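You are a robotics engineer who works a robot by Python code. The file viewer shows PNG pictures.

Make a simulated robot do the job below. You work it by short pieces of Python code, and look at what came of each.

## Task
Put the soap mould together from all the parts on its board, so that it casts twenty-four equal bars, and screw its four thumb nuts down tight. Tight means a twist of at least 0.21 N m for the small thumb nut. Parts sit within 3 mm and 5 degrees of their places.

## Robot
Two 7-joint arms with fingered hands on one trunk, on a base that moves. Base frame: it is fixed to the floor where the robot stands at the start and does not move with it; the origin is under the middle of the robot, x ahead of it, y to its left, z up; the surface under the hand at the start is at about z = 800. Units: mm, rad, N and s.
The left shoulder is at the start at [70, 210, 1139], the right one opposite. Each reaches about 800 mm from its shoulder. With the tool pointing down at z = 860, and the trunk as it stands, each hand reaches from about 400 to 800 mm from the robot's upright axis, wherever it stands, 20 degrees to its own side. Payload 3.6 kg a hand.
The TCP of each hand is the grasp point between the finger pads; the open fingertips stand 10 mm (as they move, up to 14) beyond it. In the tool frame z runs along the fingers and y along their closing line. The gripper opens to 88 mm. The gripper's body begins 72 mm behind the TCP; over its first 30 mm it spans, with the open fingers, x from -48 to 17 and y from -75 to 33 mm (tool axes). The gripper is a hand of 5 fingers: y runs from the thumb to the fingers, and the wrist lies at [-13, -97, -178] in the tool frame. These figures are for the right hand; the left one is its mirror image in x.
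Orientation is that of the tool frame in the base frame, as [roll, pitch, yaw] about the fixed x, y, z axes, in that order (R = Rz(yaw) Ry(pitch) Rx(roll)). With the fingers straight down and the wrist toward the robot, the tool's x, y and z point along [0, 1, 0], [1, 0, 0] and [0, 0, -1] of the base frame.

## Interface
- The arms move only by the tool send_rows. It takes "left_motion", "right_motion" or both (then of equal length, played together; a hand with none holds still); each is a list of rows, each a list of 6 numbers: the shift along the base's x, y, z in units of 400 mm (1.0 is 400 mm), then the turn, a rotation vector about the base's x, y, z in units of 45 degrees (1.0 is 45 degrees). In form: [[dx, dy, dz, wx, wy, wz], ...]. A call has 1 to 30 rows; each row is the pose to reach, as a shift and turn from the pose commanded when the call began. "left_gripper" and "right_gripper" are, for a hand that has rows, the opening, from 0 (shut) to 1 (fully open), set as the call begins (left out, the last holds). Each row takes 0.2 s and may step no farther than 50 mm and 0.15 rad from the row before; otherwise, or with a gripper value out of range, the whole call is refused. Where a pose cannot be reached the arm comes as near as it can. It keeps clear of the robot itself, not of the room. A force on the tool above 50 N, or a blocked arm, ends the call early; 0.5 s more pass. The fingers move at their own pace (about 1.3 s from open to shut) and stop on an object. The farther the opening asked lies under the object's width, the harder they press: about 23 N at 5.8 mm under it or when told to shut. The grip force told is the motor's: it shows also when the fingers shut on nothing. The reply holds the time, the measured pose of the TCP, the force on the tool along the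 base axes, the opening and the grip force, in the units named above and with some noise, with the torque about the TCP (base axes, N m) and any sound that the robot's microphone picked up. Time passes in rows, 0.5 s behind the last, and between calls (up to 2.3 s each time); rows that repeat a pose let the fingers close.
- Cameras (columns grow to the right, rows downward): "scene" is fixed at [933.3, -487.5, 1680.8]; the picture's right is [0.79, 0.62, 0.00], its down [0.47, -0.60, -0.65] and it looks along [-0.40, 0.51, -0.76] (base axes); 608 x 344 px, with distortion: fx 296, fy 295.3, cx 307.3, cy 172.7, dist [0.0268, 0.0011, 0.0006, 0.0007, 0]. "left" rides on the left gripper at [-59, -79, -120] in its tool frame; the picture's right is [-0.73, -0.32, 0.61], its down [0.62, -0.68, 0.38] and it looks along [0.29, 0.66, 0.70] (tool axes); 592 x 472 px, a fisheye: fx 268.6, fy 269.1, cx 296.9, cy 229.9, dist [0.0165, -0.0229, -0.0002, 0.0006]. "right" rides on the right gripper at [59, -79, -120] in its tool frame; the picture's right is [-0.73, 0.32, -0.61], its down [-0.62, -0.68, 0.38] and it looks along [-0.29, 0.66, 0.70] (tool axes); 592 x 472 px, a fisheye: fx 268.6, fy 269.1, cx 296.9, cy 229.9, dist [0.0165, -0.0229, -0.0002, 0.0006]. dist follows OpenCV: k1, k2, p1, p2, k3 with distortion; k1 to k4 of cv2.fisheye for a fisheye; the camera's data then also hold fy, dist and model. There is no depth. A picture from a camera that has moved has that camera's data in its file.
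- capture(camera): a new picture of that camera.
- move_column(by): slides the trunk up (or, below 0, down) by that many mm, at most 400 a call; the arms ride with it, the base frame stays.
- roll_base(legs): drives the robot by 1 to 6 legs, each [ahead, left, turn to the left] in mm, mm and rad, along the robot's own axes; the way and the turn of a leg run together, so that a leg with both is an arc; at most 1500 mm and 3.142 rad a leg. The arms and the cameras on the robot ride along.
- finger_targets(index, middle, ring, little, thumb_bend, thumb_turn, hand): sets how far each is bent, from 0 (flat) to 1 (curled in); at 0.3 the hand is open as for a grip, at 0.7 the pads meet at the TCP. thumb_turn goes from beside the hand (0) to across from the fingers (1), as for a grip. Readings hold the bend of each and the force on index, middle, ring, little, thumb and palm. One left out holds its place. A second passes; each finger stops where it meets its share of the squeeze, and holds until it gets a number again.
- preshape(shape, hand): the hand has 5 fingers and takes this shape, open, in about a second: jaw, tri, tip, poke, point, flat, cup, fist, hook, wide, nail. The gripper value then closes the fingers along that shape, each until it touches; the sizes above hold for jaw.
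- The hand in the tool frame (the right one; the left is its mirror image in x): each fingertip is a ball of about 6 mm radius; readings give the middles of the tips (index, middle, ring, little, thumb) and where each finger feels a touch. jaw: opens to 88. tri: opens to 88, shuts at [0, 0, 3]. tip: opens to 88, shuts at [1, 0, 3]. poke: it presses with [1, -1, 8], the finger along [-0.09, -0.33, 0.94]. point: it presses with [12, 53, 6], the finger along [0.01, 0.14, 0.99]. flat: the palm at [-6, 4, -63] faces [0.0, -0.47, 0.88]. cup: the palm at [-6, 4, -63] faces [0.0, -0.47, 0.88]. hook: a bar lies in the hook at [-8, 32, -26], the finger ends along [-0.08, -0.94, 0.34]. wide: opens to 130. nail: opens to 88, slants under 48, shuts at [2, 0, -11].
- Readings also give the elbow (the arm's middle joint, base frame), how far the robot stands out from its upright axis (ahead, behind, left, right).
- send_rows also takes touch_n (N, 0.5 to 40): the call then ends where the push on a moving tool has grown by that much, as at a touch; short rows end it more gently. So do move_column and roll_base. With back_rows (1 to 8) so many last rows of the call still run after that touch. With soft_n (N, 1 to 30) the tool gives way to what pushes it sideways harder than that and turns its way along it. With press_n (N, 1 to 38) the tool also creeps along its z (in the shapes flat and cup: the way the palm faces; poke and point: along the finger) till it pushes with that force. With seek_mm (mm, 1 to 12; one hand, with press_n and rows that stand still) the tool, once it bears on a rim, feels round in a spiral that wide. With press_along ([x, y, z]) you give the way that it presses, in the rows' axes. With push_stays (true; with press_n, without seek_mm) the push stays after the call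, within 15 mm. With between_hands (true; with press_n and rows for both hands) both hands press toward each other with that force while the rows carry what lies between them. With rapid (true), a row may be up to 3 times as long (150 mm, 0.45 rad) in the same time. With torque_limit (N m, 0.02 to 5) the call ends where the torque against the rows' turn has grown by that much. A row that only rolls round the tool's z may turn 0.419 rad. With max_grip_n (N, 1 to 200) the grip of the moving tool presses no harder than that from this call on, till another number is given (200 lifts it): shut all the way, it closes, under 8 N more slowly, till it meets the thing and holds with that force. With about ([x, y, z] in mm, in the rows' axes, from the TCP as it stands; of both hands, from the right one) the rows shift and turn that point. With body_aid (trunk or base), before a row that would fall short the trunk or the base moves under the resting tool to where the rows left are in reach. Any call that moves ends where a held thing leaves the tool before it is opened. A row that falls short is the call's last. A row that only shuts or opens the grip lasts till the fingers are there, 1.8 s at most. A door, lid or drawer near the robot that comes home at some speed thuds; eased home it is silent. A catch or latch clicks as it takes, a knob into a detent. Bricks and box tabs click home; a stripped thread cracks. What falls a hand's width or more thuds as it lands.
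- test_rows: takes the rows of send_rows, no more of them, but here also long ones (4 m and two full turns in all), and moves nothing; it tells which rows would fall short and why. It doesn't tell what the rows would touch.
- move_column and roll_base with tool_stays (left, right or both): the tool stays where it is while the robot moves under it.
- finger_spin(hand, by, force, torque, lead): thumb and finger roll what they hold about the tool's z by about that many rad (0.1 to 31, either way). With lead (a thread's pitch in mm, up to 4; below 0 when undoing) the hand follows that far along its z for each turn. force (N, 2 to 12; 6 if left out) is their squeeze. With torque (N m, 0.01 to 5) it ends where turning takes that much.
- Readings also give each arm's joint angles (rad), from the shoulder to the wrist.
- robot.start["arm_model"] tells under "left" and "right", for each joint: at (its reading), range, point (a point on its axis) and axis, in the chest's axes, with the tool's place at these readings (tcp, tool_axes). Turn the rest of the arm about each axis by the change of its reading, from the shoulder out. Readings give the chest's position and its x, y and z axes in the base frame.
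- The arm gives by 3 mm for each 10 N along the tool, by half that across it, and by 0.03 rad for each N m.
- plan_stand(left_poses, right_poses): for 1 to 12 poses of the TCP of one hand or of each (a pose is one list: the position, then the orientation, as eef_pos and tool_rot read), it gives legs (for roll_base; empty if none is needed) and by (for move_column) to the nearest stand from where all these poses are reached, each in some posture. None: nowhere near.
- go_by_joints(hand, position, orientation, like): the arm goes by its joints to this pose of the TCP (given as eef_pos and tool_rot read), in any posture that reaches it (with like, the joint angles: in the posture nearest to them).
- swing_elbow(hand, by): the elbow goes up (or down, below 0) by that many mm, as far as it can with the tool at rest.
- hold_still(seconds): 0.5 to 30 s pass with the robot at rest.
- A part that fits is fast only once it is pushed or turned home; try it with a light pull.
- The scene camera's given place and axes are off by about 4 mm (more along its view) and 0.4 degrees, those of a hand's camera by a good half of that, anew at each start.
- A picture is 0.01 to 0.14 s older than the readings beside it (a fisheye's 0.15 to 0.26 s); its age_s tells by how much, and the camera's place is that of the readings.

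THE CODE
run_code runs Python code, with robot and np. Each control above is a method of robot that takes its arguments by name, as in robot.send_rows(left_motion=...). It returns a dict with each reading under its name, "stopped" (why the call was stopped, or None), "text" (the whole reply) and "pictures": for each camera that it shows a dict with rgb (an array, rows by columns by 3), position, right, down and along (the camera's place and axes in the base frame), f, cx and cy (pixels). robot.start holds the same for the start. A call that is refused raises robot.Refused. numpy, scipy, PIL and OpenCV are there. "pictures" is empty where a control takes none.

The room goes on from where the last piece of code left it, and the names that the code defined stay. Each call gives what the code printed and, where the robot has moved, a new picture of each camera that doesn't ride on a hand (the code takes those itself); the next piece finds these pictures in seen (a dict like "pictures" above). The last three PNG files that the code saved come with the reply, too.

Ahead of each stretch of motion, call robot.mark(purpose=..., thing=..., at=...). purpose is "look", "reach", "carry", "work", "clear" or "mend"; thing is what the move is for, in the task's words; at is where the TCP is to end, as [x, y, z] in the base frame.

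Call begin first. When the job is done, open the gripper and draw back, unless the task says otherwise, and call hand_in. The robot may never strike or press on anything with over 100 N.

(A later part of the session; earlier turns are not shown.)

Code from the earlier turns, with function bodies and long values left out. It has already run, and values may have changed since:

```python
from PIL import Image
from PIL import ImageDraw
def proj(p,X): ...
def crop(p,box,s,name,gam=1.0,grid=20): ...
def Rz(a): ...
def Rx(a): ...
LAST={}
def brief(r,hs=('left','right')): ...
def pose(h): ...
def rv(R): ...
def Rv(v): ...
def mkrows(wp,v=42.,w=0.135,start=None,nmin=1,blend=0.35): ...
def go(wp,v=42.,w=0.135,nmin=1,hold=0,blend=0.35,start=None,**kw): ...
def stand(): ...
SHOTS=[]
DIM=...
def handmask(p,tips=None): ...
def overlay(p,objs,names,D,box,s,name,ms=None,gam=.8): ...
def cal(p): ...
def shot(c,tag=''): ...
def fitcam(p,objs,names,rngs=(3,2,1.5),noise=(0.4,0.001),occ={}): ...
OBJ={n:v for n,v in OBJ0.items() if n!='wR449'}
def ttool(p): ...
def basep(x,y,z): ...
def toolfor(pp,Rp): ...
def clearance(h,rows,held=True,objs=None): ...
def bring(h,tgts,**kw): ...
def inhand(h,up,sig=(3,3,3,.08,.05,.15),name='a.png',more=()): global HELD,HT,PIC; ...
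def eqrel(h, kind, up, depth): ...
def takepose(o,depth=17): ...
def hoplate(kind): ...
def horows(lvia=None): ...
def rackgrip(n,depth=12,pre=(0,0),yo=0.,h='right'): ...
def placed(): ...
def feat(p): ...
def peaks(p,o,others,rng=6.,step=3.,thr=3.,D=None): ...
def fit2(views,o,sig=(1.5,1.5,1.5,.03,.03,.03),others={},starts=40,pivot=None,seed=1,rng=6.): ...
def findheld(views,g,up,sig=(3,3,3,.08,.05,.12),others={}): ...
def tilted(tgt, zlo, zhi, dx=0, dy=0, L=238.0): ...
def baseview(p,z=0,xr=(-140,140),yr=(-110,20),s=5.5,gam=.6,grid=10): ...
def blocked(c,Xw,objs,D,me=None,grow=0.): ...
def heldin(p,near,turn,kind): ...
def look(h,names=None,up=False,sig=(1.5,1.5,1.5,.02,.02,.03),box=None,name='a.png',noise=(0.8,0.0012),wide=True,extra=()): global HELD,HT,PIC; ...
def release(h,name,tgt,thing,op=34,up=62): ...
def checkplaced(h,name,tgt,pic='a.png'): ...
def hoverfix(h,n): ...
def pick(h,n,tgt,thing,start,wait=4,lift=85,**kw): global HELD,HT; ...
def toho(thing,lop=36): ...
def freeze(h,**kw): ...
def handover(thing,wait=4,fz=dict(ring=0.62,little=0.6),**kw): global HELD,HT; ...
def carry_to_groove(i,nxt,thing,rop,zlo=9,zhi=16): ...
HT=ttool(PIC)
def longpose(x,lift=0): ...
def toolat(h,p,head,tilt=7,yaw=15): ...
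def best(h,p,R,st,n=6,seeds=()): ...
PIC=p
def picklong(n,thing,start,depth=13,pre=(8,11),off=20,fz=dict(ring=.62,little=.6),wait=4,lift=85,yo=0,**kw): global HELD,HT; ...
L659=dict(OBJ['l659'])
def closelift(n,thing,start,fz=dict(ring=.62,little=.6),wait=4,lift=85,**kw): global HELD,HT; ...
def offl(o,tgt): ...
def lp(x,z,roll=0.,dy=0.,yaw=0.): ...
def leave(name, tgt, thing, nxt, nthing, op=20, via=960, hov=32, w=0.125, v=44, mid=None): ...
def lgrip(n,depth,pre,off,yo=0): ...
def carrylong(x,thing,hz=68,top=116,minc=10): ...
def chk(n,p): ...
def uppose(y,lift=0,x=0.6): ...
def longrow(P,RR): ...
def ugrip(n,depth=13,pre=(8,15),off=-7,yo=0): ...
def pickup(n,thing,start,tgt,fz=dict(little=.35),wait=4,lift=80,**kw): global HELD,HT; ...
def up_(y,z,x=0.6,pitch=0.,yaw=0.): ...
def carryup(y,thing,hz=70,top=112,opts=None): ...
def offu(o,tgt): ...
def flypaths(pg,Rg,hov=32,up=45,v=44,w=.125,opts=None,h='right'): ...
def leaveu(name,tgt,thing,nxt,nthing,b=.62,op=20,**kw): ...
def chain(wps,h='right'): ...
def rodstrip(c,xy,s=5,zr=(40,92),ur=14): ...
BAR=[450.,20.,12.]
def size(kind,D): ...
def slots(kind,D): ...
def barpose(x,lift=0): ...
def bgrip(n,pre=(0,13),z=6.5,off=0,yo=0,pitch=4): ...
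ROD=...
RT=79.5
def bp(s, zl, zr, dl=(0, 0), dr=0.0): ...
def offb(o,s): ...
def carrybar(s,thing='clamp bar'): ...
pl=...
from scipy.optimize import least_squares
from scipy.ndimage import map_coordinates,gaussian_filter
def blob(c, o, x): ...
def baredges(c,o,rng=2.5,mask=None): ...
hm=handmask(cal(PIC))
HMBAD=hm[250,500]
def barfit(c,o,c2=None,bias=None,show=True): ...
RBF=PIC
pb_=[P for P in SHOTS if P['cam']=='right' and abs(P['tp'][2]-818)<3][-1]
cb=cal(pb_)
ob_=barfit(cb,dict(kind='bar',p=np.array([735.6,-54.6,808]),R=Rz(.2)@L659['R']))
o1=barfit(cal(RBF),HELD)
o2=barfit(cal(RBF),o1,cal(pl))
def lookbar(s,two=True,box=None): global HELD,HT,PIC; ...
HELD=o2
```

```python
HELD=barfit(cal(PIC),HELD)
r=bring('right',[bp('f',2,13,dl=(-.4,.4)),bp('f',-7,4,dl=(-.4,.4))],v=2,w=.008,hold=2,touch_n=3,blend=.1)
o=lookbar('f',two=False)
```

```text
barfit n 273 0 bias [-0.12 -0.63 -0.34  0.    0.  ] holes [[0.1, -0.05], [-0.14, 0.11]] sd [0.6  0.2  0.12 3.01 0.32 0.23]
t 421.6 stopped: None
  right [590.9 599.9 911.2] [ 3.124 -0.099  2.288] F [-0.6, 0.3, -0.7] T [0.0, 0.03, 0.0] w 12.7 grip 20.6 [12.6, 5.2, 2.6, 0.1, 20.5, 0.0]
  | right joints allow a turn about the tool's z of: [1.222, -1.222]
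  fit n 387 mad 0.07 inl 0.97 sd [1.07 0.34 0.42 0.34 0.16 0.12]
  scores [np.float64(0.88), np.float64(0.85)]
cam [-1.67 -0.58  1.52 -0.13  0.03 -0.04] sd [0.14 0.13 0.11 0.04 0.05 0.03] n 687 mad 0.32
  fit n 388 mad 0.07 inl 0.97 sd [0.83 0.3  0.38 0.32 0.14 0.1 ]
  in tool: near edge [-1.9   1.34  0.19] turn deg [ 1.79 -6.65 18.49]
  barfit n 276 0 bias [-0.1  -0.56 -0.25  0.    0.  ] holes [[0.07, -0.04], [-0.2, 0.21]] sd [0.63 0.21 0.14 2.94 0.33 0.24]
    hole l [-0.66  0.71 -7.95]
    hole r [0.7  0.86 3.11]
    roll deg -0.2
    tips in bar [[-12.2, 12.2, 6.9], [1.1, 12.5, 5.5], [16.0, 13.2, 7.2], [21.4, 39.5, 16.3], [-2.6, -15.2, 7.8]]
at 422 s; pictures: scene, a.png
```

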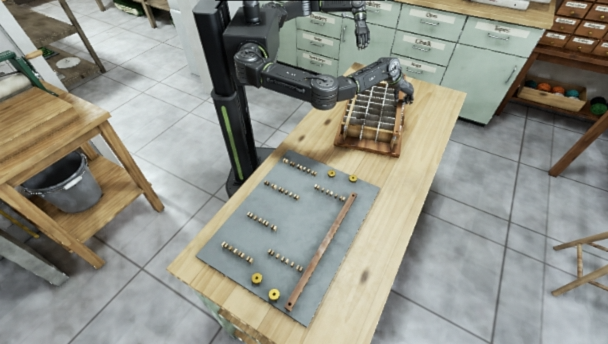

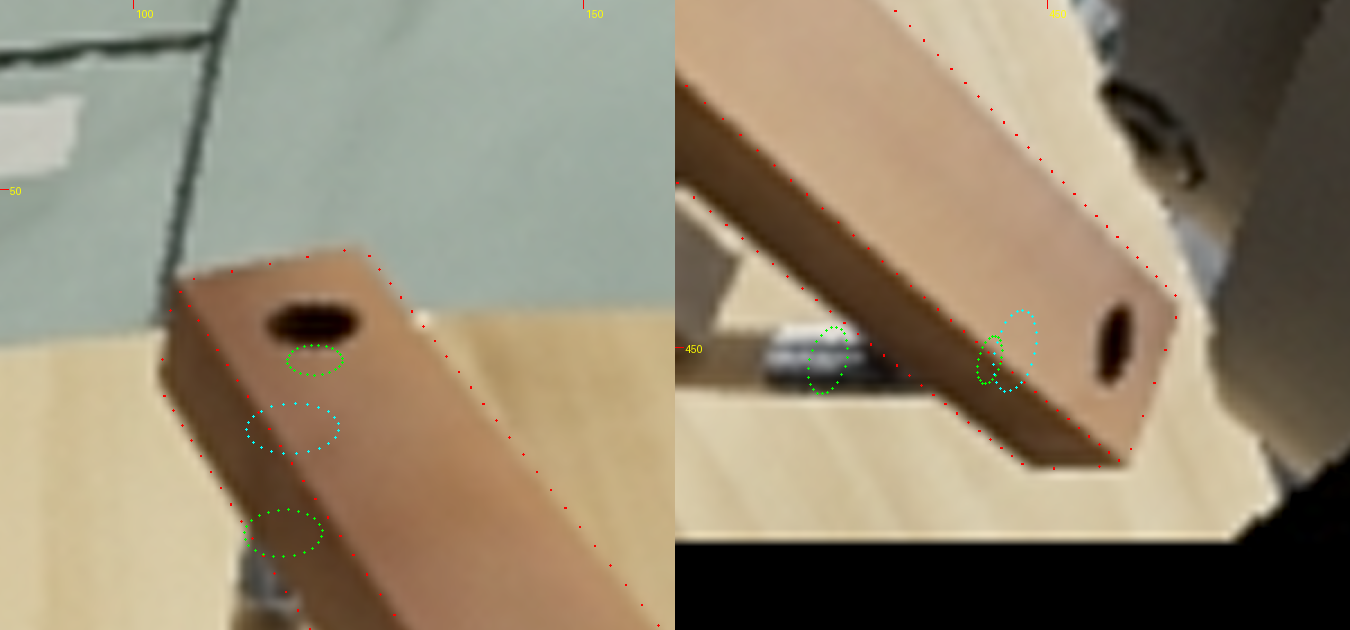

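```python
r=bring('right',[bp('f',-10,-6,dl=(-.4,.4),dr=0),bp('f',-16,-16,dl=(-.3,.3)),bp('f',-25.2,-25.2,dl=(-.3,.3))],v=2.2,w=.007,hold=2,touch_n=4,blend=.2)
o=look('right',up=True,sig=(2,2,2,.04,.04,.05),box=(40,10,500,470));offb(o,'f')
```

```text
t 424.7 stopped: None
  right [590.5 599.6 891.5] [ 3.113 -0.126  2.289] F [-0.6, -0.6, 3.0] T [0.03, -0.02, 0.04] w 12.7 grip 20.8 [12.7, 5.5, 2.6, 0.0, 20.9, 0.0]
  | right joints allow a turn about the tool's z of: [1.396, -1.222]
  fit n 383 mad 0.08 inl 0.89 sd [1.09 0.28 0.35 0.35 0.16 0.12]
  scores [np.float64(0.79), np.float64(0.79)]
cam [-1.15 -0.05  1.83 -0.1   0.01 -0.02] sd [0.12 0.12 0.1  0.04 0.04 0.03] n 535 mad 0.36
  fit n 367 mad 0.07 inl 0.90 sd [0.84 0.27 0.33 0.33 0.13 0.1 ]
  in tool: near edge [-2.62  0.54 -0.79] turn deg [ 1.68 -7.01 18.69]
    hole l [ -0.54   1.84 -24.87]
    hole r [  0.36   1.84 -25.14]
    roll deg -1.2
    tips in bar [[-10.4, 11.3, 8.3], [4.5, 11.5, 7.8], [17.8, 12.3, 8.6], [23.2, 38.5, 18.1], [-0.8, -16.1, 8.7]]
at 425 s; pictures: scene, a.png
```

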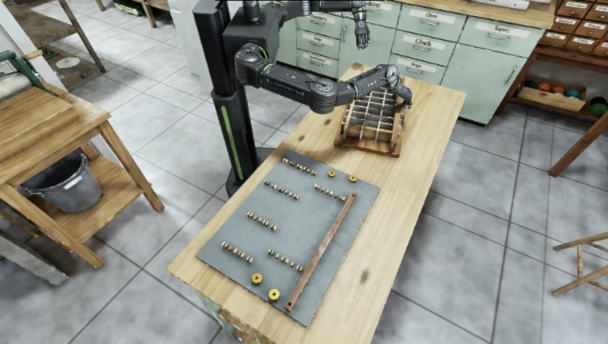

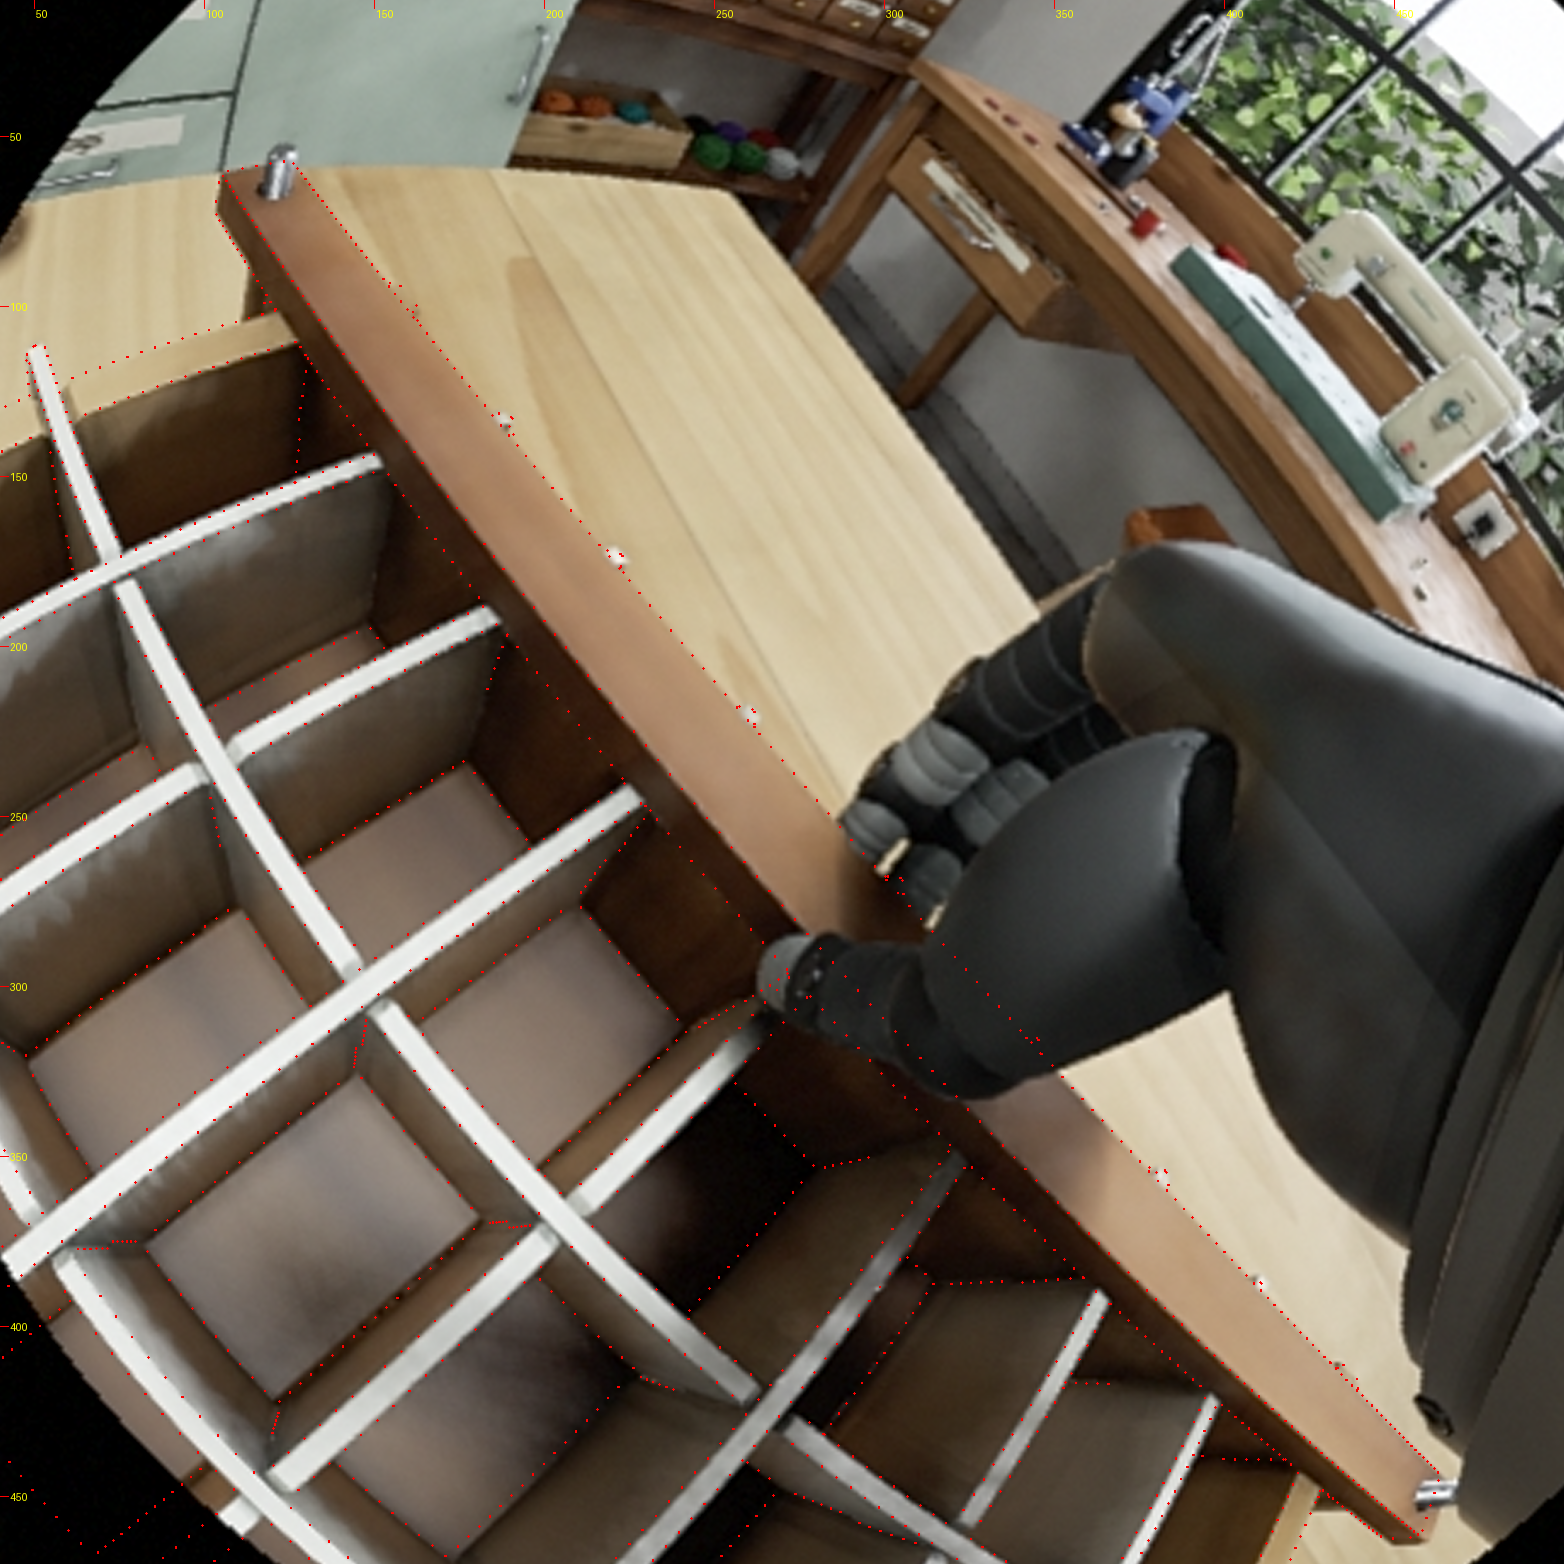

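```python
OBJ['LbarF']=dict(kind='bar',p=basep(98.3,0,55.3),R=OBJ['base']['R']@Rz(-90),sig=np.array([1,1,1,.01,.003,.003]))
NX=bgrip('barN',pre=(1,17),z=7.2,off=-2,pitch=5);pg,Rg=NX
p,R=pose('right')
rows=flypaths(pg,Rg,hov=30,up=35,opts=[(.3,.3,0,955),(.3,.3,-50,955),(.5,.5,-60,950)])
if rows:
    robot.mark(purpose='clear',thing='clamp bar',at=list(p+[0,0,50]))
    k='right_motion';rows[k]=[[0,0,1/400,0,0,0],[0,0,2/400,0,0,0]]+rows[k]+[rows[k][-1]]*2
    print([np.round(np.array(x[:3])*400).tolist() for x in rows[k][:8]])
    r=robot.send_rows(right_motion=rows[k][:3],right_gripper=32/88);brief(r,['right'])
    robot.mark(purpose='reach',thing='clamp bar',at=list(pg))
    rest=[list(np.array(x)-np.array(rows[k][2])) for x in rows[k][3:]]
    r=robot.send_rows(right_motion=rest);brief(r,['right']);print(r['right_fingertips'],r['right_joint angles'],stand())
    p=shot('right');c=cal(p);tp,tR=ttool(p)
    o=barfit(c,findheld([c],OBJ['barN'],True,sig=(4,4,4,.01,.015,.015)))
    print(o['p']-OBJ['barN']['p'],np.degrees(rv(o['R']@OBJ['barN']['R'].T)),tp,pose('right')[0])
    overlay(c,{'o':o},['o'],DIM,(20,20,500,470),3,'a.png')
```

```text
20 every row is in reach
[[0.0, 0.0, 1.0], [0.0, 0.0, 2.0], [0.0, 0.0, 8.0], [0.0, 0.0, 15.0], [2.0, -13.0, 51.0], [9.0, -57.0, 54.0], [17.0, -101.0, 57.0], [24.0, -144.0, 59.0]]
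t 425.9 stopped: None
  right [590.4 599.8 896.6] [ 3.113 -0.126  2.289] F [-0.3, 0.4, 0.3] T [0.01, 0.03, 0.02] w 32.1 grip 0.0 [0.1, 0.0, 0.0, 0.0, 0.1, 0.0]
  | right joints allow a turn about the tool's z of: [1.396, -1.222]
t 431.2 stopped: None
  right [705.  -93.8 847. ] [ 3.098 -0.08   2.01 ] F [-0.8, 0.1, 0.5] T [-0.03, -0.01, 0.0] w 33.1 grip 0.0 [0.1, 0.0, 0.0, 0.0, 0.0, 0.1]
  | right joints allow a turn about the tool's z of: [2.094, 0.0]
[[5.3, 21.1, 4.8], [-8.7, 21.8, 2.6], [-22.8, 21.6, 0.1], [-36.1, 24.8, -10.0], [-0.2, -23.0, 2.6]] [1.192, 1.389, -1.464, 0.442, 2.426, -1.04, -1.04] (-32.4, 320.0, np.float64(32.793751755377244), 1093.0)
  fit n 416 mad 0.08 inl 0.91 sd [1.13 0.14 0.19 0.37 0.19 0.11]
  scores [np.float64(0.83), np.float64(0.83)]
  barfit n 298 0 bias [-0.1  -0.63  0.3   0.    0.  ] holes [[-0.27, 0.1], [0.16, -0.22]] sd [0.68 0.23 0.16 3.5  0.45 0.24]
[ 0.62 -0.28 -0.11] [-0.08 -3.17 -0.21] [704.19 -95.25 846.69] [705.  -93.8 847. ]
at 431 s; pictures: scene, a.png
```

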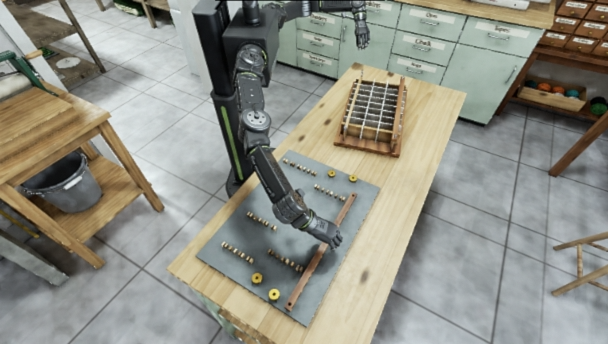

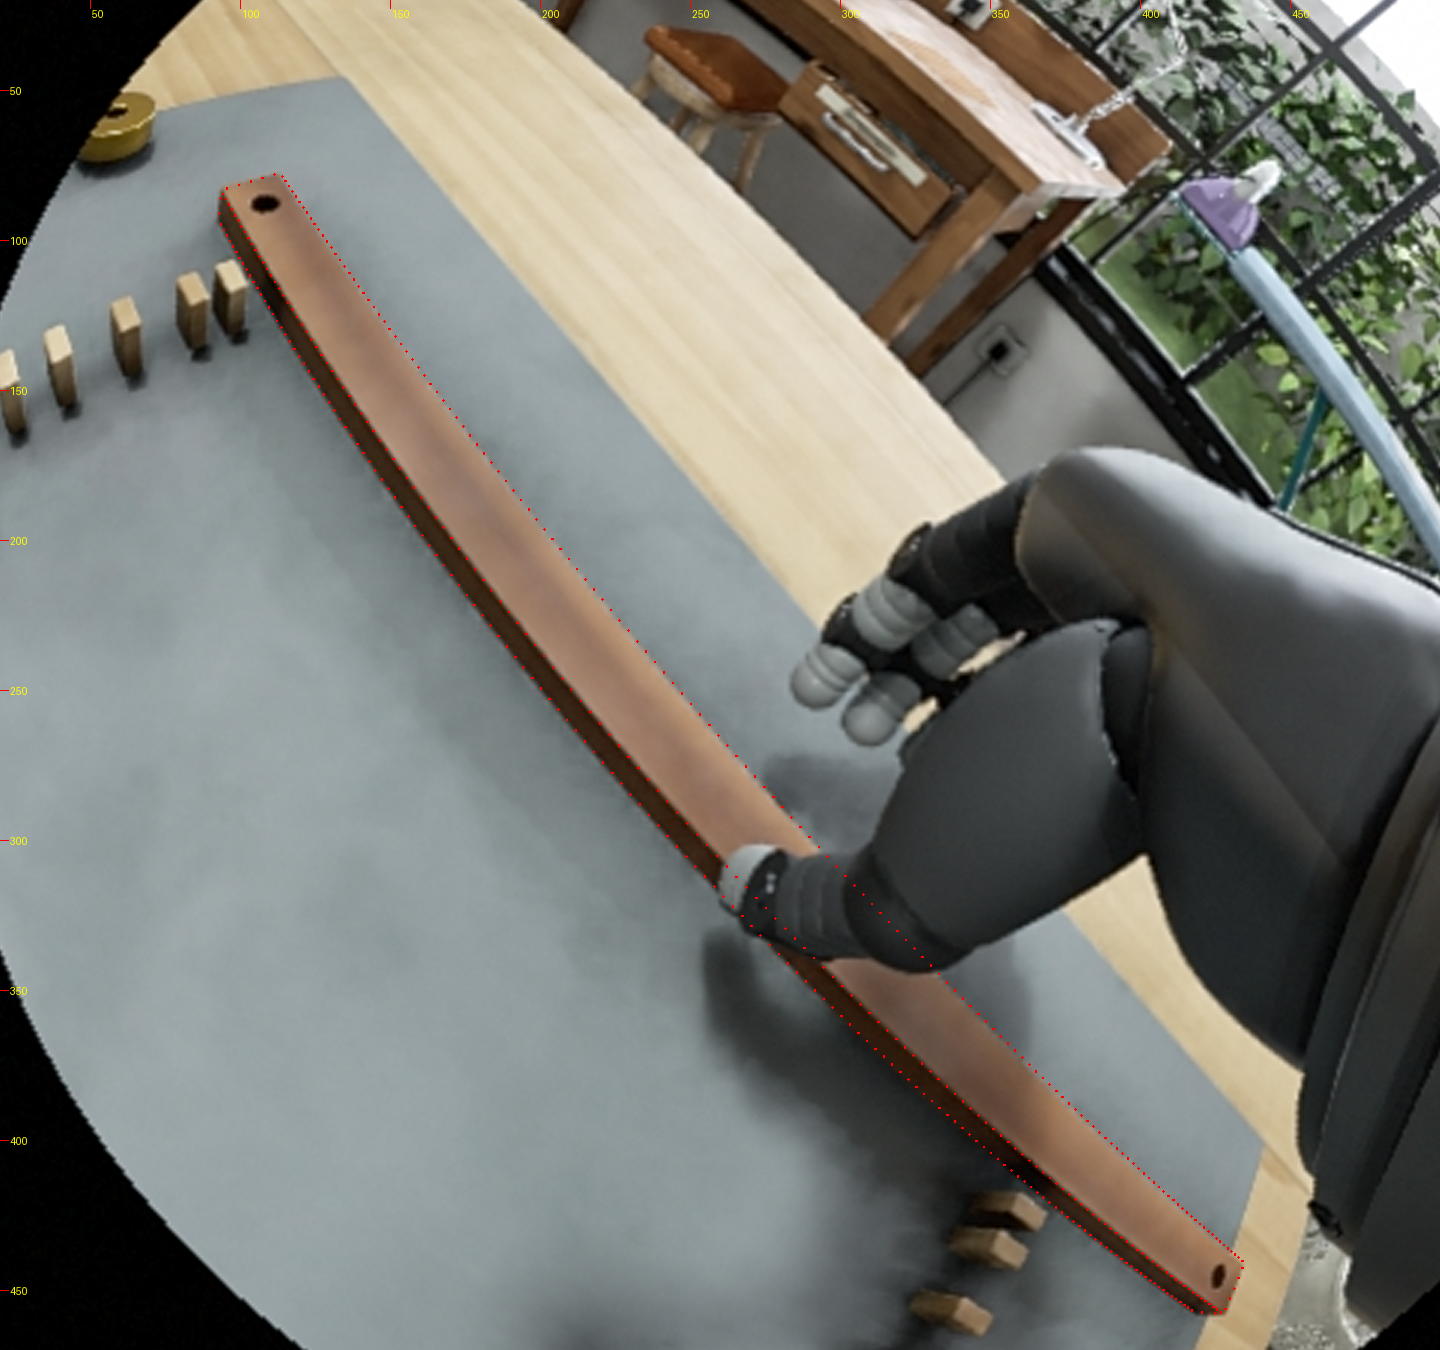

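```python
sh=(o['p']+o['R']@[0,0,11.5])-(OBJ['barN']['p']+[0,0,11.5]);st0=(tp-sh,tR)
rows=mkrows({'right':[(pg+[0,0,12],Rg),(pg,Rg)]},v=9,start={'right':st0});t=robot.test_rows(**rows)['text'];print(t[:200])
if 'every row is in reach' in t:
    r=robot.send_rows(**rows,touch_n=3)
else:
    r=go({'right':[(pg+[0,0,20],Rg)]},v=9,start={'right':st0});r=robot.move_column(by=-20.,touch_n=3)
brief(r,['right']);print(r['right_fingertips'],r['right_touch'],r['right_joint angles'])
p=shot('right');c=cal(p);tp,tR=ttool(p)
o=findheld([c],OBJ['barN'],True,sig=(3,3,3,.01,.01,.01));o=barfit(c,o)
tb=np.array([(o['R'].T@(tp+tR@np.array(t_)-o['p'])) for t_ in r['right_fingertips']]);print('tips in bar',tb.round(1).tolist())
if tb[[0,1,4],2].max()<9.3 and max(r['right_finger forces'])<4:
    OBJ['barN'].update(p=o['p'],R=o['R'])
    if closelift('barN','clamp bar',(tp,tR),fz=dict(little=.5),wait=4,lift=60):
        o=inhand('right',True,sig=(2,2,2,.1,.06,.08));HELD=barfit(cal(PIC),o);o=HELD
        tp,tR=HT;print('tips in bar',[(o['R'].T@(tp+tR@np.array(t_)-o['p'])).round(1).tolist() for t_ in LAST['right_fingertips']])
```

```text
every row is in reach
right fingertips at the last pose, as now bent (base frame): [[723.0, -79.0, 815.0], [729.0, -92.0, 815.0], [734.0, -105.0, 817.0], [742.0, -117.0, 826.0], [684.0, -103.0, 815.0]
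t 433.0 stopped: None
  right [704.2 -93.9 819.6] [ 3.096 -0.078  2.013] F [0.8, 0.1, 1.5] T [-0.01, 0.01, 0.02] w 32.7 grip 0.1 [0.0, 0.0, 0.1, 0.0, 1.0, 0.0]
  | right joints allow a turn about the tool's z of: [2.094, 0.0]
[[5.3, 21.1, 4.8], [-8.7, 21.8, 2.6], [-22.8, 21.6, 0.1], [-36.1, 24.8, -10.0], [0.0, -21.8, 2.3]] [None, None, None, None, [-3.6, -24.7, 8.8]] [1.082, 1.314, -1.428, 0.326, 2.522, -1.035, -1.129]
  fit n 396 mad 0.10 inl 0.88 sd [1.11 0.16 0.2  0.34 0.16 0.11]
  scores [np.float64(0.79), np.float64(0.79)]
  barfit n 284 0 bias [-0.17 -0.67 -0.01  0.    0.  ] holes [[-0.27, 0.12], [0.11, -0.1]] sd [0.64 0.2  0.12 2.88 0.34 0.23]
tips in bar [[-14.2, 19.0, 6.3], [-0.9, 23.8, 7.1], [12.9, 27.8, 8.3], [25.5, 34.9, 17.2], [3.6, -20.4, 7.8]]
t 434.6 stopped: None
  right [704.1 -94.2 819.4] [ 3.096 -0.078  2.013] F [-0.9, -0.8, 1.0] T [-0.02, 0.01, 0.07] w 10.6 grip 23.2 [11.6, 7.9, 2.9, 0.0, 22.8, 0.0]
  | right joints allow a turn about the tool's z of: [2.094, 0.0]
  tips [[2.7, 13.0, 3.2], [-9.6, 9.8, 2.5], [-23.4, 7.2, 0.0], [-35.9, 6.6, -9.8], [1.0, -15.3, 2.4]]
t 435.6 stopped: None
  right [704.1 -93.6 819.5] [ 3.099 -0.076  2.01 ] F [-0.3, 0.9, 1.0] T [0.03, 0.0, -0.02] w 12.7 grip 23.2 [13.6, 6.8, 2.5, 0.0, 23.8, 0.0]
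  tips [[6.3, 12.5, 4.1], [-7.2, 9.0, 2.8], [-22.9, 6.4, -0.1], [-36.7, 30.2, -10.4], [3.0, -15.3, 2.4]] [0.64, 0.68, 0.7, 0.5, 0.63, 0.99]
t 437.1 stopped: None
  right [703.9 -93.7 878.2] [ 3.097 -0.076  2.011] F [-0.3, -0.2, -1.4] T [0.0, -0.01, 0.02] w 12.7 grip 22.7 [13.6, 6.5, 2.7, 0.1, 22.7, 0.1]
  | right joints allow a turn about the tool's z of: [1.745, 0.0]
[[4.5, 11.7, 3.7], [-7.8, 9.6, 3.0], [-22.8, 7.1, -0.4], [-36.7, 30.2, -10.4], [1.6, -15.9, 2.9]]
  fit n 384 mad 0.07 inl 0.95 sd [0.99 0.29 0.4  0.33 0.16 0.11]
  scores [np.float64(0.9), np.float64(0.25)]
  in tool: near edge [1.36 0.02 1.1 ] turn deg [ 1.07 -4.7  11.88]
  barfit n 275 0 bias [ 0.12 -1.04 -0.09  0.    0.  ] holes [[-0.1, 0.08], [-0.24, 3.01]] sd [0.62 0.23 0.2  2.78 0.31 0.2 ]
tips in bar [[-9.0, 12.4, 6.4], [3.5, 12.9, 5.9], [18.9, 13.6, 8.0], [28.6, 39.2, 16.8], [-0.3, -14.0, 6.8]]
at 437 s; pictures: scene, a.png
```

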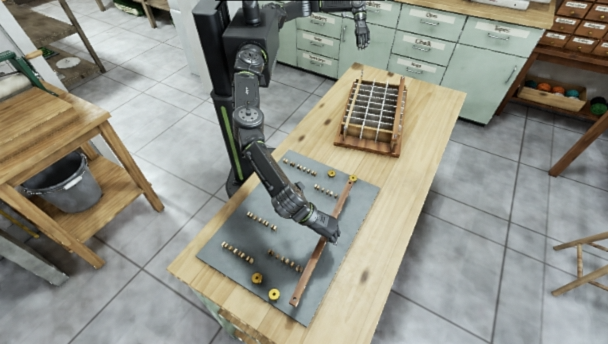

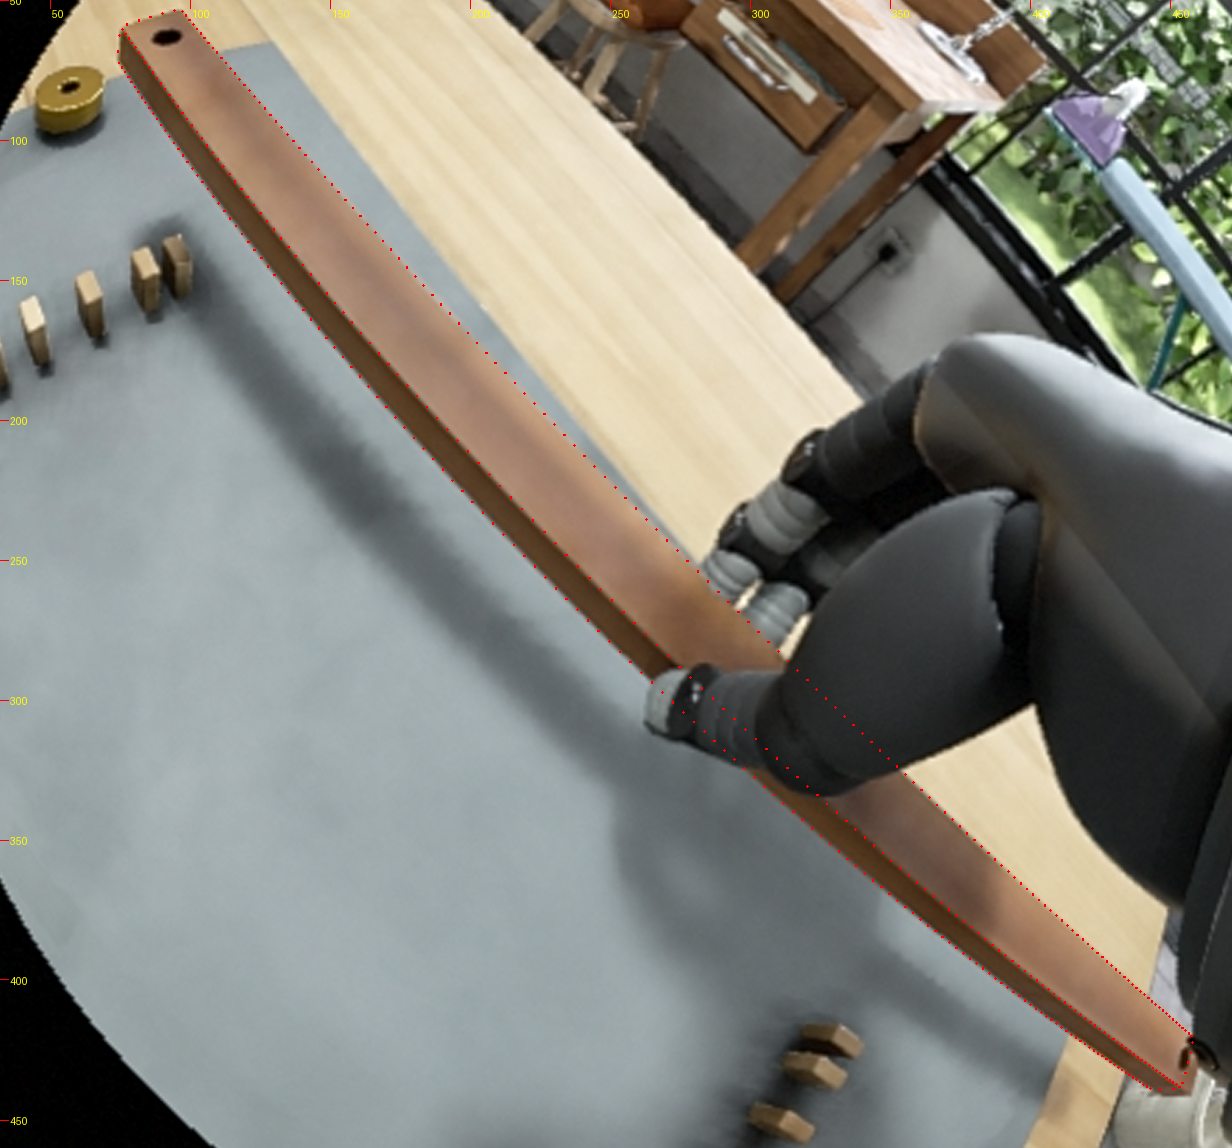

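```python
if carrybar('n'):
    o=look('right',up=True,sig=(2,2,2,.06,.05,.08),box=(30,10,490,470));offb(o,'n')
    overlay(cal(PIC),{'o':o},['o'],DIM,(400,390,480,470),10,'b.png')
```

```text
23 every row is in reach
clearance [48, 64, 79, 94, 110, 93, 70, 54, 48, 44, 40, 38, 36, 35, 34, 33, 33, 33, 34, 34, 27, 7, -2]
t 443.4 stopped: None
  right [414.5 528.8 932.1] [-3.14  -0.065  2.17 ] F [0.3, 0.1, -0.9] T [0.0, 0.0, 0.02] w 12.0 grip 23.0 [13.8, 6.1, 3.0, 0.0, 22.7, 0.0]
  | right joints allow a turn about the tool's z of: [1.745, -2.443]
[[4.8, 12.2, 3.0], [-7.8, 9.6, 3.0], [-22.8, 7.1, -0.4], [-36.7, 30.2, -10.4], [0.5, -15.4, 3.7]] [1.841, 0.661, -1.808, 2.126, 1.061, -1.281, 1.576] [438.8, 178.3, 1154.6]
  fit n 380 mad 0.14 inl 0.94 sd [0.99 0.32 0.43 0.34 0.18 0.12]
  scores [np.float64(0.83), np.float64(0.83)]
cam [-1.52 -0.51  1.01  0.08 -0.01  0.05] sd [0.19 0.16 0.09 0.03 0.04 0.02] n 1118 mad 0.27
  fit n 381 mad 0.14 inl 0.95 sd [0.79 0.29 0.4  0.32 0.15 0.1 ]
  in tool: near edge [-0.21 -0.58  0.46] turn deg [ 1.04 -4.28 10.59]
    hole l [-3.15  3.7  13.66]
    hole r [ 8.22  3.79 19.21]
    roll deg -1.4
    tips in bar [[-7.4, 11.7, 9.7], [5.4, 11.4, 8.7], [20.8, 11.7, 10.9], [31.0, 36.9, 20.5], [1.8, -14.7, 8.0]]
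at 443 s; pictures: scene, a.png, b.png
```

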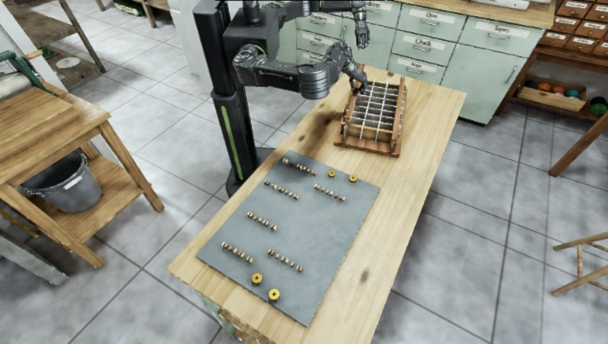

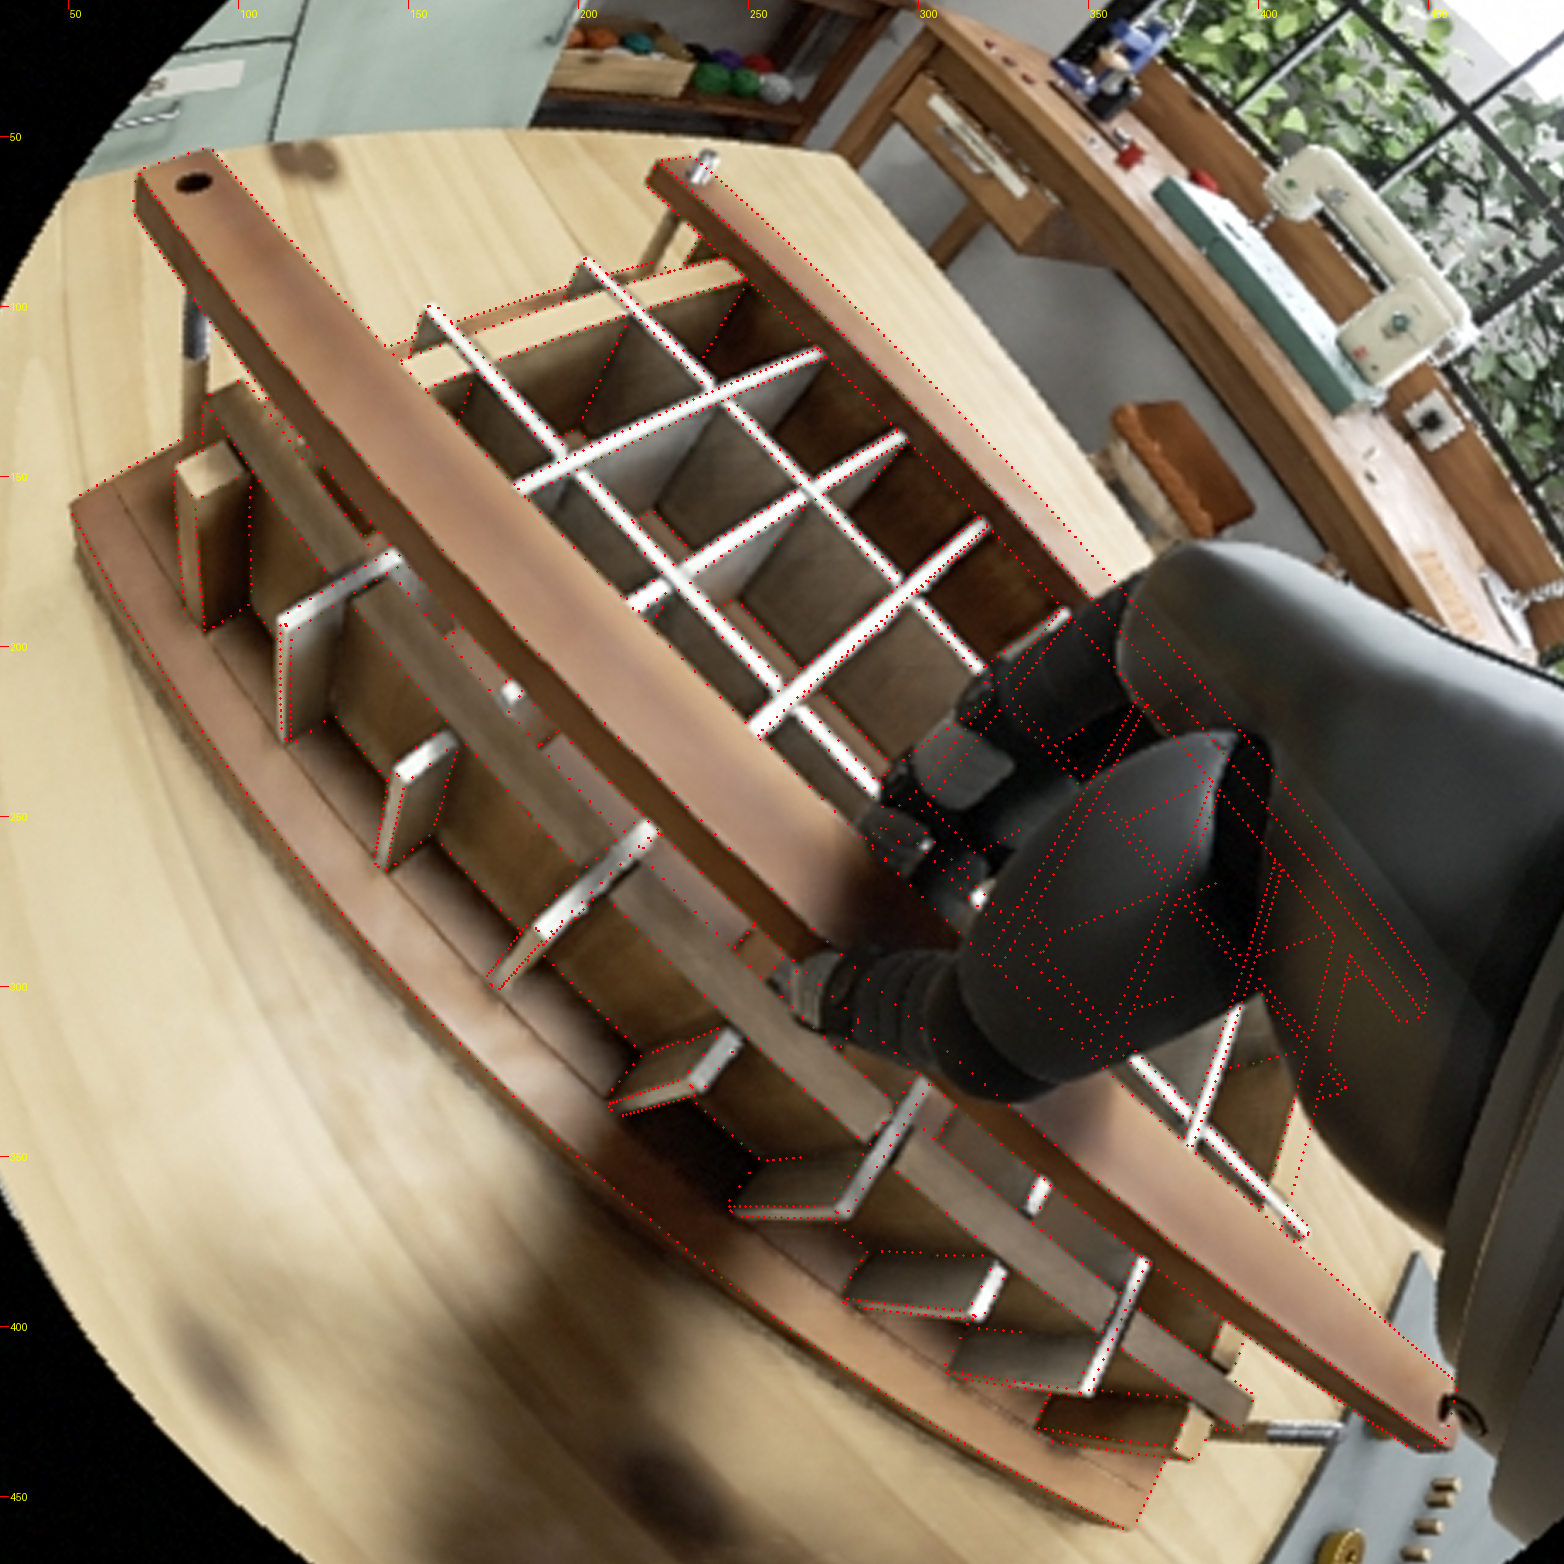

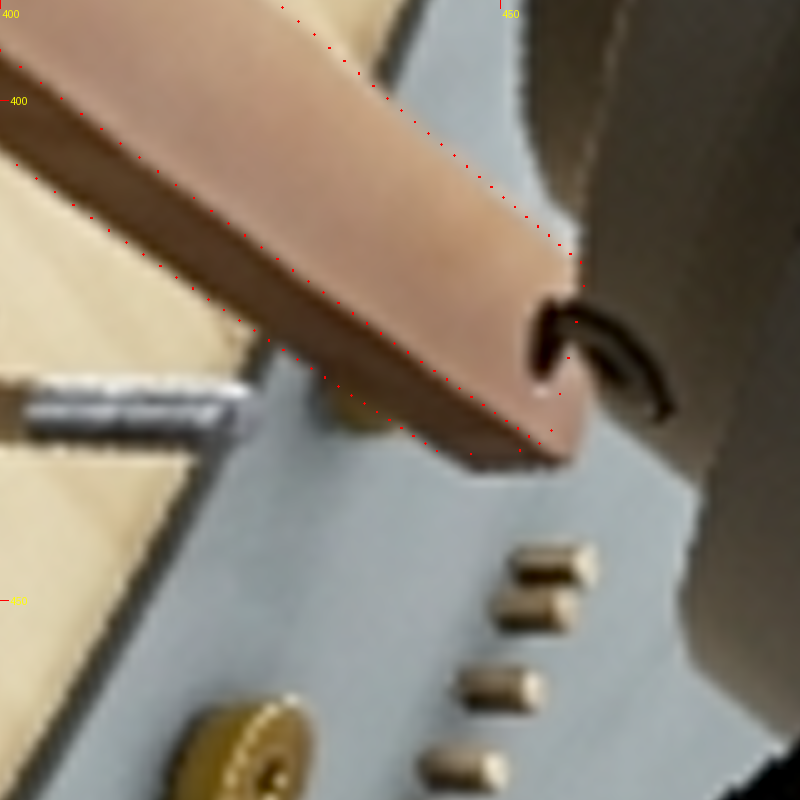

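```python
def barfit2(c,o,hr=None,c2=None,bias=(-.1,-.68,-.15)):
    o=dict(o);bias=np.array(bias)
    for it in range(2):
        E=baredges(c,o);hs=[(c,-212,blob(c,o,-212),.12),(c,212,blob(c,o,212) if hr is None else np.array(hr),.12 if hr is None else .3)]
        if c2 is not None: hs.append((c2,-212,blob(c2,o,-212),.25))
        K=np.array([e[0] for e in E]);P=np.array([e[1] for e in E]);Q=np.array([e[2] for e in E]);N=np.array([e[3] for e in E])
        def res(x):
            p_=o['p']+o['R']@x[:3];R_=o['R']@Rv(x[3:6]/200)
            return np.concatenate([(((proj(c,p_+P@R_.T)-Q)*N).sum(1)+x[6:9][K])/.5,np.concatenate([(proj(cc,p_+R_@[h,0,BAR[2]])-u)/s_ for cc,h,u,s_ in hs]),(x[6:9]-bias)/.15,[(np.arcsin(R_[2,1])-np.arcsin(o['R'][2,1]))/.03]])
        s=least_squares(res,np.zeros(9),loss='soft_l1',f_scale=1.5);x=s.x
        o['p']=o['p']+o['R']@x[:3];o['R']=o['R']@Rv(x[3:6]/200)
    print('  barfit bias',x[6:].round(2),'holes',[(u.round(1).tolist(),(proj(cc,o['p']+o['R']@[h,0,BAR[2]])-u).round(2).tolist()) for cc,h,u,s_ in hs])
    return o
def barview(cs,o,s,name='a.png'):
    ims=[]
    for c,nm in cs:
        uv=proj(c,basep(*ROD[s+nm],RT));b=(uv[0]-32,uv[1]-38,uv[0]+38,uv[1]+32)
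        im=crop(c,b,8,None,.8,0);D=ImageDraw.Draw(im)
        def dot(X,col): q=(proj(c,X)-b[:2])*8;D.ellipse([q[0]-1,q[1]-1,q[0]+1,q[1]+1],fill=col)
        for a in np.linspace(0,2*np.pi,20):
            for z,rad in ((RT,2.7),(RT-20,4),(RT-40,4)): dot(basep(ROD[s+nm][0]+rad*np.cos(a),ROD[s+nm][1]+rad*np.sin(a),z),(0,255,0))
            for z,col in ((0,(0,255,255)),(BAR[2],(255,0,0))): dot(o['p']+o['R']@[(-212 if nm=='l' else 212)+4.6*np.cos(a),4.6*np.sin(a),z],col)
        for y in (-10,10):
            for z in (0,BAR[2]): dot(o['p']+o['R']@[-225 if nm=='l' else 225,y,z],(255,0,0))
        ims.append(im)
    I=Image.new('RGB',(ims[0].width*len(ims),ims[0].height))
    for k,im in enumerate(ims): I.paste(im,(k*im.width,0))
    I.save(name)
o1=barfit2(cal(PIC),HELD,(454.7,424.6));offb(o1,'n')
pl=shot('left');fitcam(pl,OBJ,placed(),noise=(1.5,.002),occ={'held':o1})
o2=barfit2(cal(PIC),o1,(454.7,424.6),cal(pl));offb(o2,'n')
barview([(cal(PIC),'l'),(cal(PIC),'r'),(cal(pl),'l')],o2,'n')
```

```text
barfit bias [-0.09 -0.7  -0.  ] holes [([87.2, 63.6], [-0.16, 0.08]), ([454.7, 424.6], [0.49, -0.27])]
    hole l [-3.48  0.83 15.11]
    hole r [ 7.12  0.92 21.81]
    roll deg 0.6
    tips in bar [[-10.3, 12.7, 7.3], [2.5, 12.5, 6.3], [17.9, 12.9, 8.5], [28.1, 38.4, 17.1], [-1.1, -13.6, 6.5]]
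cam [ 0.73  1.92  0.86  0.16 -0.   -0.01] sd [0.36 0.35 0.56 0.05 0.05 0.05] n 1280 mad 0.42
  barfit bias [-0.08 -0.67  0.05] holes [([87.2, 63.6], [-0.22, 0.11]), ([454.7, 424.6], [0.33, -0.44]), ([277.1, 137.8], [-0.12, -0.09])]
    hole l [-2.82  2.37 14.01]
    hole r [ 6.77  2.46 22.32]
    roll deg 0.7
    tips in bar [[-8.8, 12.5, 7.6], [4.0, 12.3, 6.5], [19.5, 12.7, 8.6], [29.6, 38.3, 17.2], [0.5, -13.8, 6.8]]
at 443 s; pictures: a.png
```

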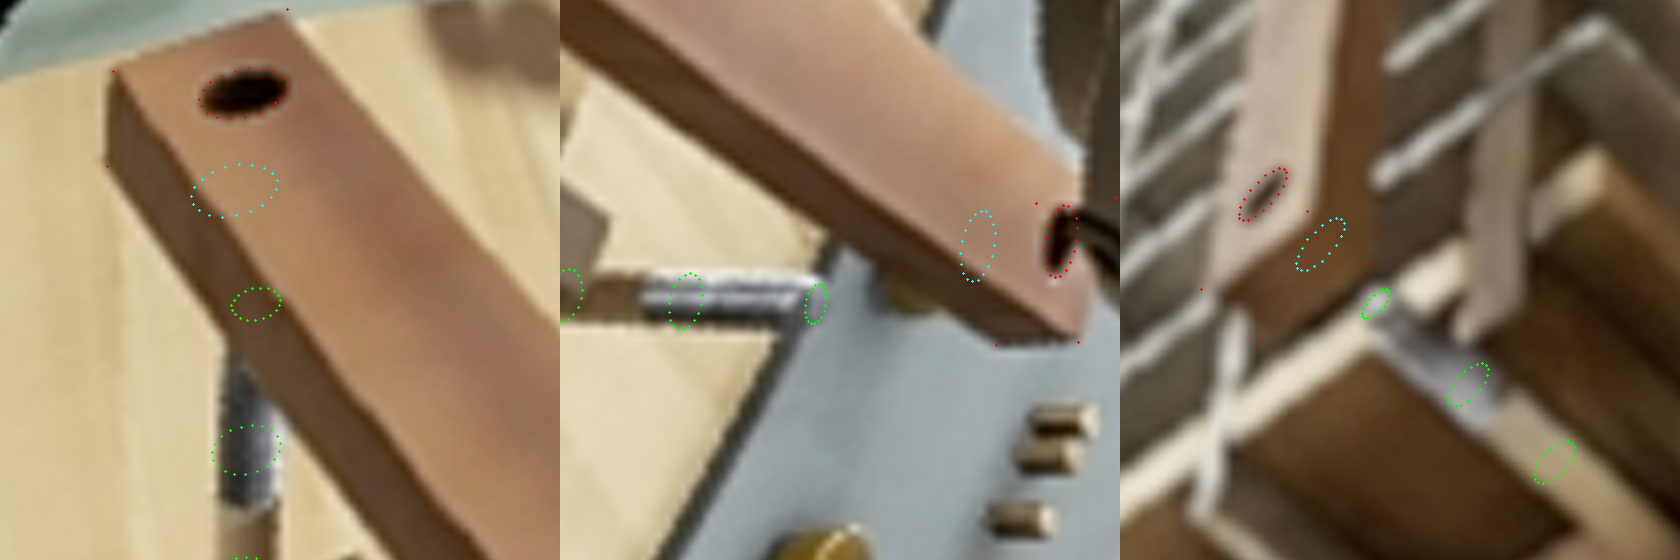

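```python
HELD=dict(o2);HELD['p']=(o2['p']*2+o1['p'])/3
robot.mark(purpose='carry',thing='clamp bar',at=list(toolfor(*bp('n',-24,-24))[0]))
r=bring('right',[bp('n',3,14)],v=3.5,w=.008,hold=2,touch_n=3);print(r['right_fingertips'])
o=look('right',up=True,sig=(2,2,2,.04,.04,.05),name=None)
pl=shot('left');fitcam(pl,OBJ,placed(),noise=(1.5,.002),occ={'held':o})
o1=barfit2(cal(PIC),o,(454.7,424.6));offb(o1,'n')
o2=barfit2(cal(PIC),o1,(454.7,424.6),cal(pl));offb(o2,'n')
barview([(cal(PIC),'l'),(cal(PIC),'r'),(cal(pl),'l')],o2,'n')
```

```text
t 444.9 stopped: None
  right [412.9 523.9 923.5] [-3.128 -0.06   2.146] F [0.9, 0.7, 0.3] T [0.03, 0.01, 0.02] w 12.0 grip 22.3 [13.7, 6.1, 3.1, 0.0, 22.7, 0.0]
  | right joints allow a turn about the tool's z of: [1.745, -2.443]
[[4.8, 12.2, 3.0], [-7.8, 9.6, 3.0], [-22.8, 7.1, -0.4], [-36.7, 30.2, -10.4], [0.5, -15.4, 3.7]]
  fit n 381 mad 0.17 inl 0.94 sd [1.02 0.34 0.46 0.35 0.18 0.12]
  scores [np.float64(0.79), np.float64(0.78)]
cam [-0.67 -0.06  1.62  0.01  0.01  0.07] sd [0.18 0.15 0.08 0.03 0.04 0.02] n 1055 mad 0.26
  fit n 381 mad 0.17 inl 0.93 sd [0.8  0.3  0.41 0.33 0.15 0.1 ]
  in tool: near edge [-0.63 -1.   -0.06] turn deg [ 1.31 -4.27 10.61]
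cam [ 1.04  2.1   0.94  0.18 -0.04  0.03] sd [0.36 0.36 0.56 0.05 0.05 0.05] n 1299 mad 0.42
  barfit bias [-0.1  -0.63  0.05] holes [([87.0, 63.5], [-0.12, 0.06]), ([454.7, 424.6], [0.52, -0.19])]
    hole l [-1.82 -2.91  4.55]
    hole r [-0.59 -2.94 12.59]
    roll deg -0.4
    tips in bar [[-10.9, 12.9, 7.2], [2.0, 12.7, 6.2], [17.4, 13.0, 8.4], [27.5, 38.4, 17.3], [-1.6, -13.4, 6.2]]
  barfit bias [-0.09 -0.6   0.13] holes [([87.0, 63.5], [-0.18, 0.07]), ([454.7, 424.6], [0.33, -0.43]), ([282.7, 143.0], [0.06, -0.14])]
    hole l [-0.85 -0.95  3.12]
    hole r [-0.92 -0.93 13.26]
    roll deg 0.0
    tips in bar [[-8.9, 12.6, 7.5], [3.9, 12.4, 6.5], [19.4, 12.8, 8.6], [29.5, 38.3, 17.2], [0.4, -13.7, 6.6]]
at 445 s; pictures: scene, a.png
```

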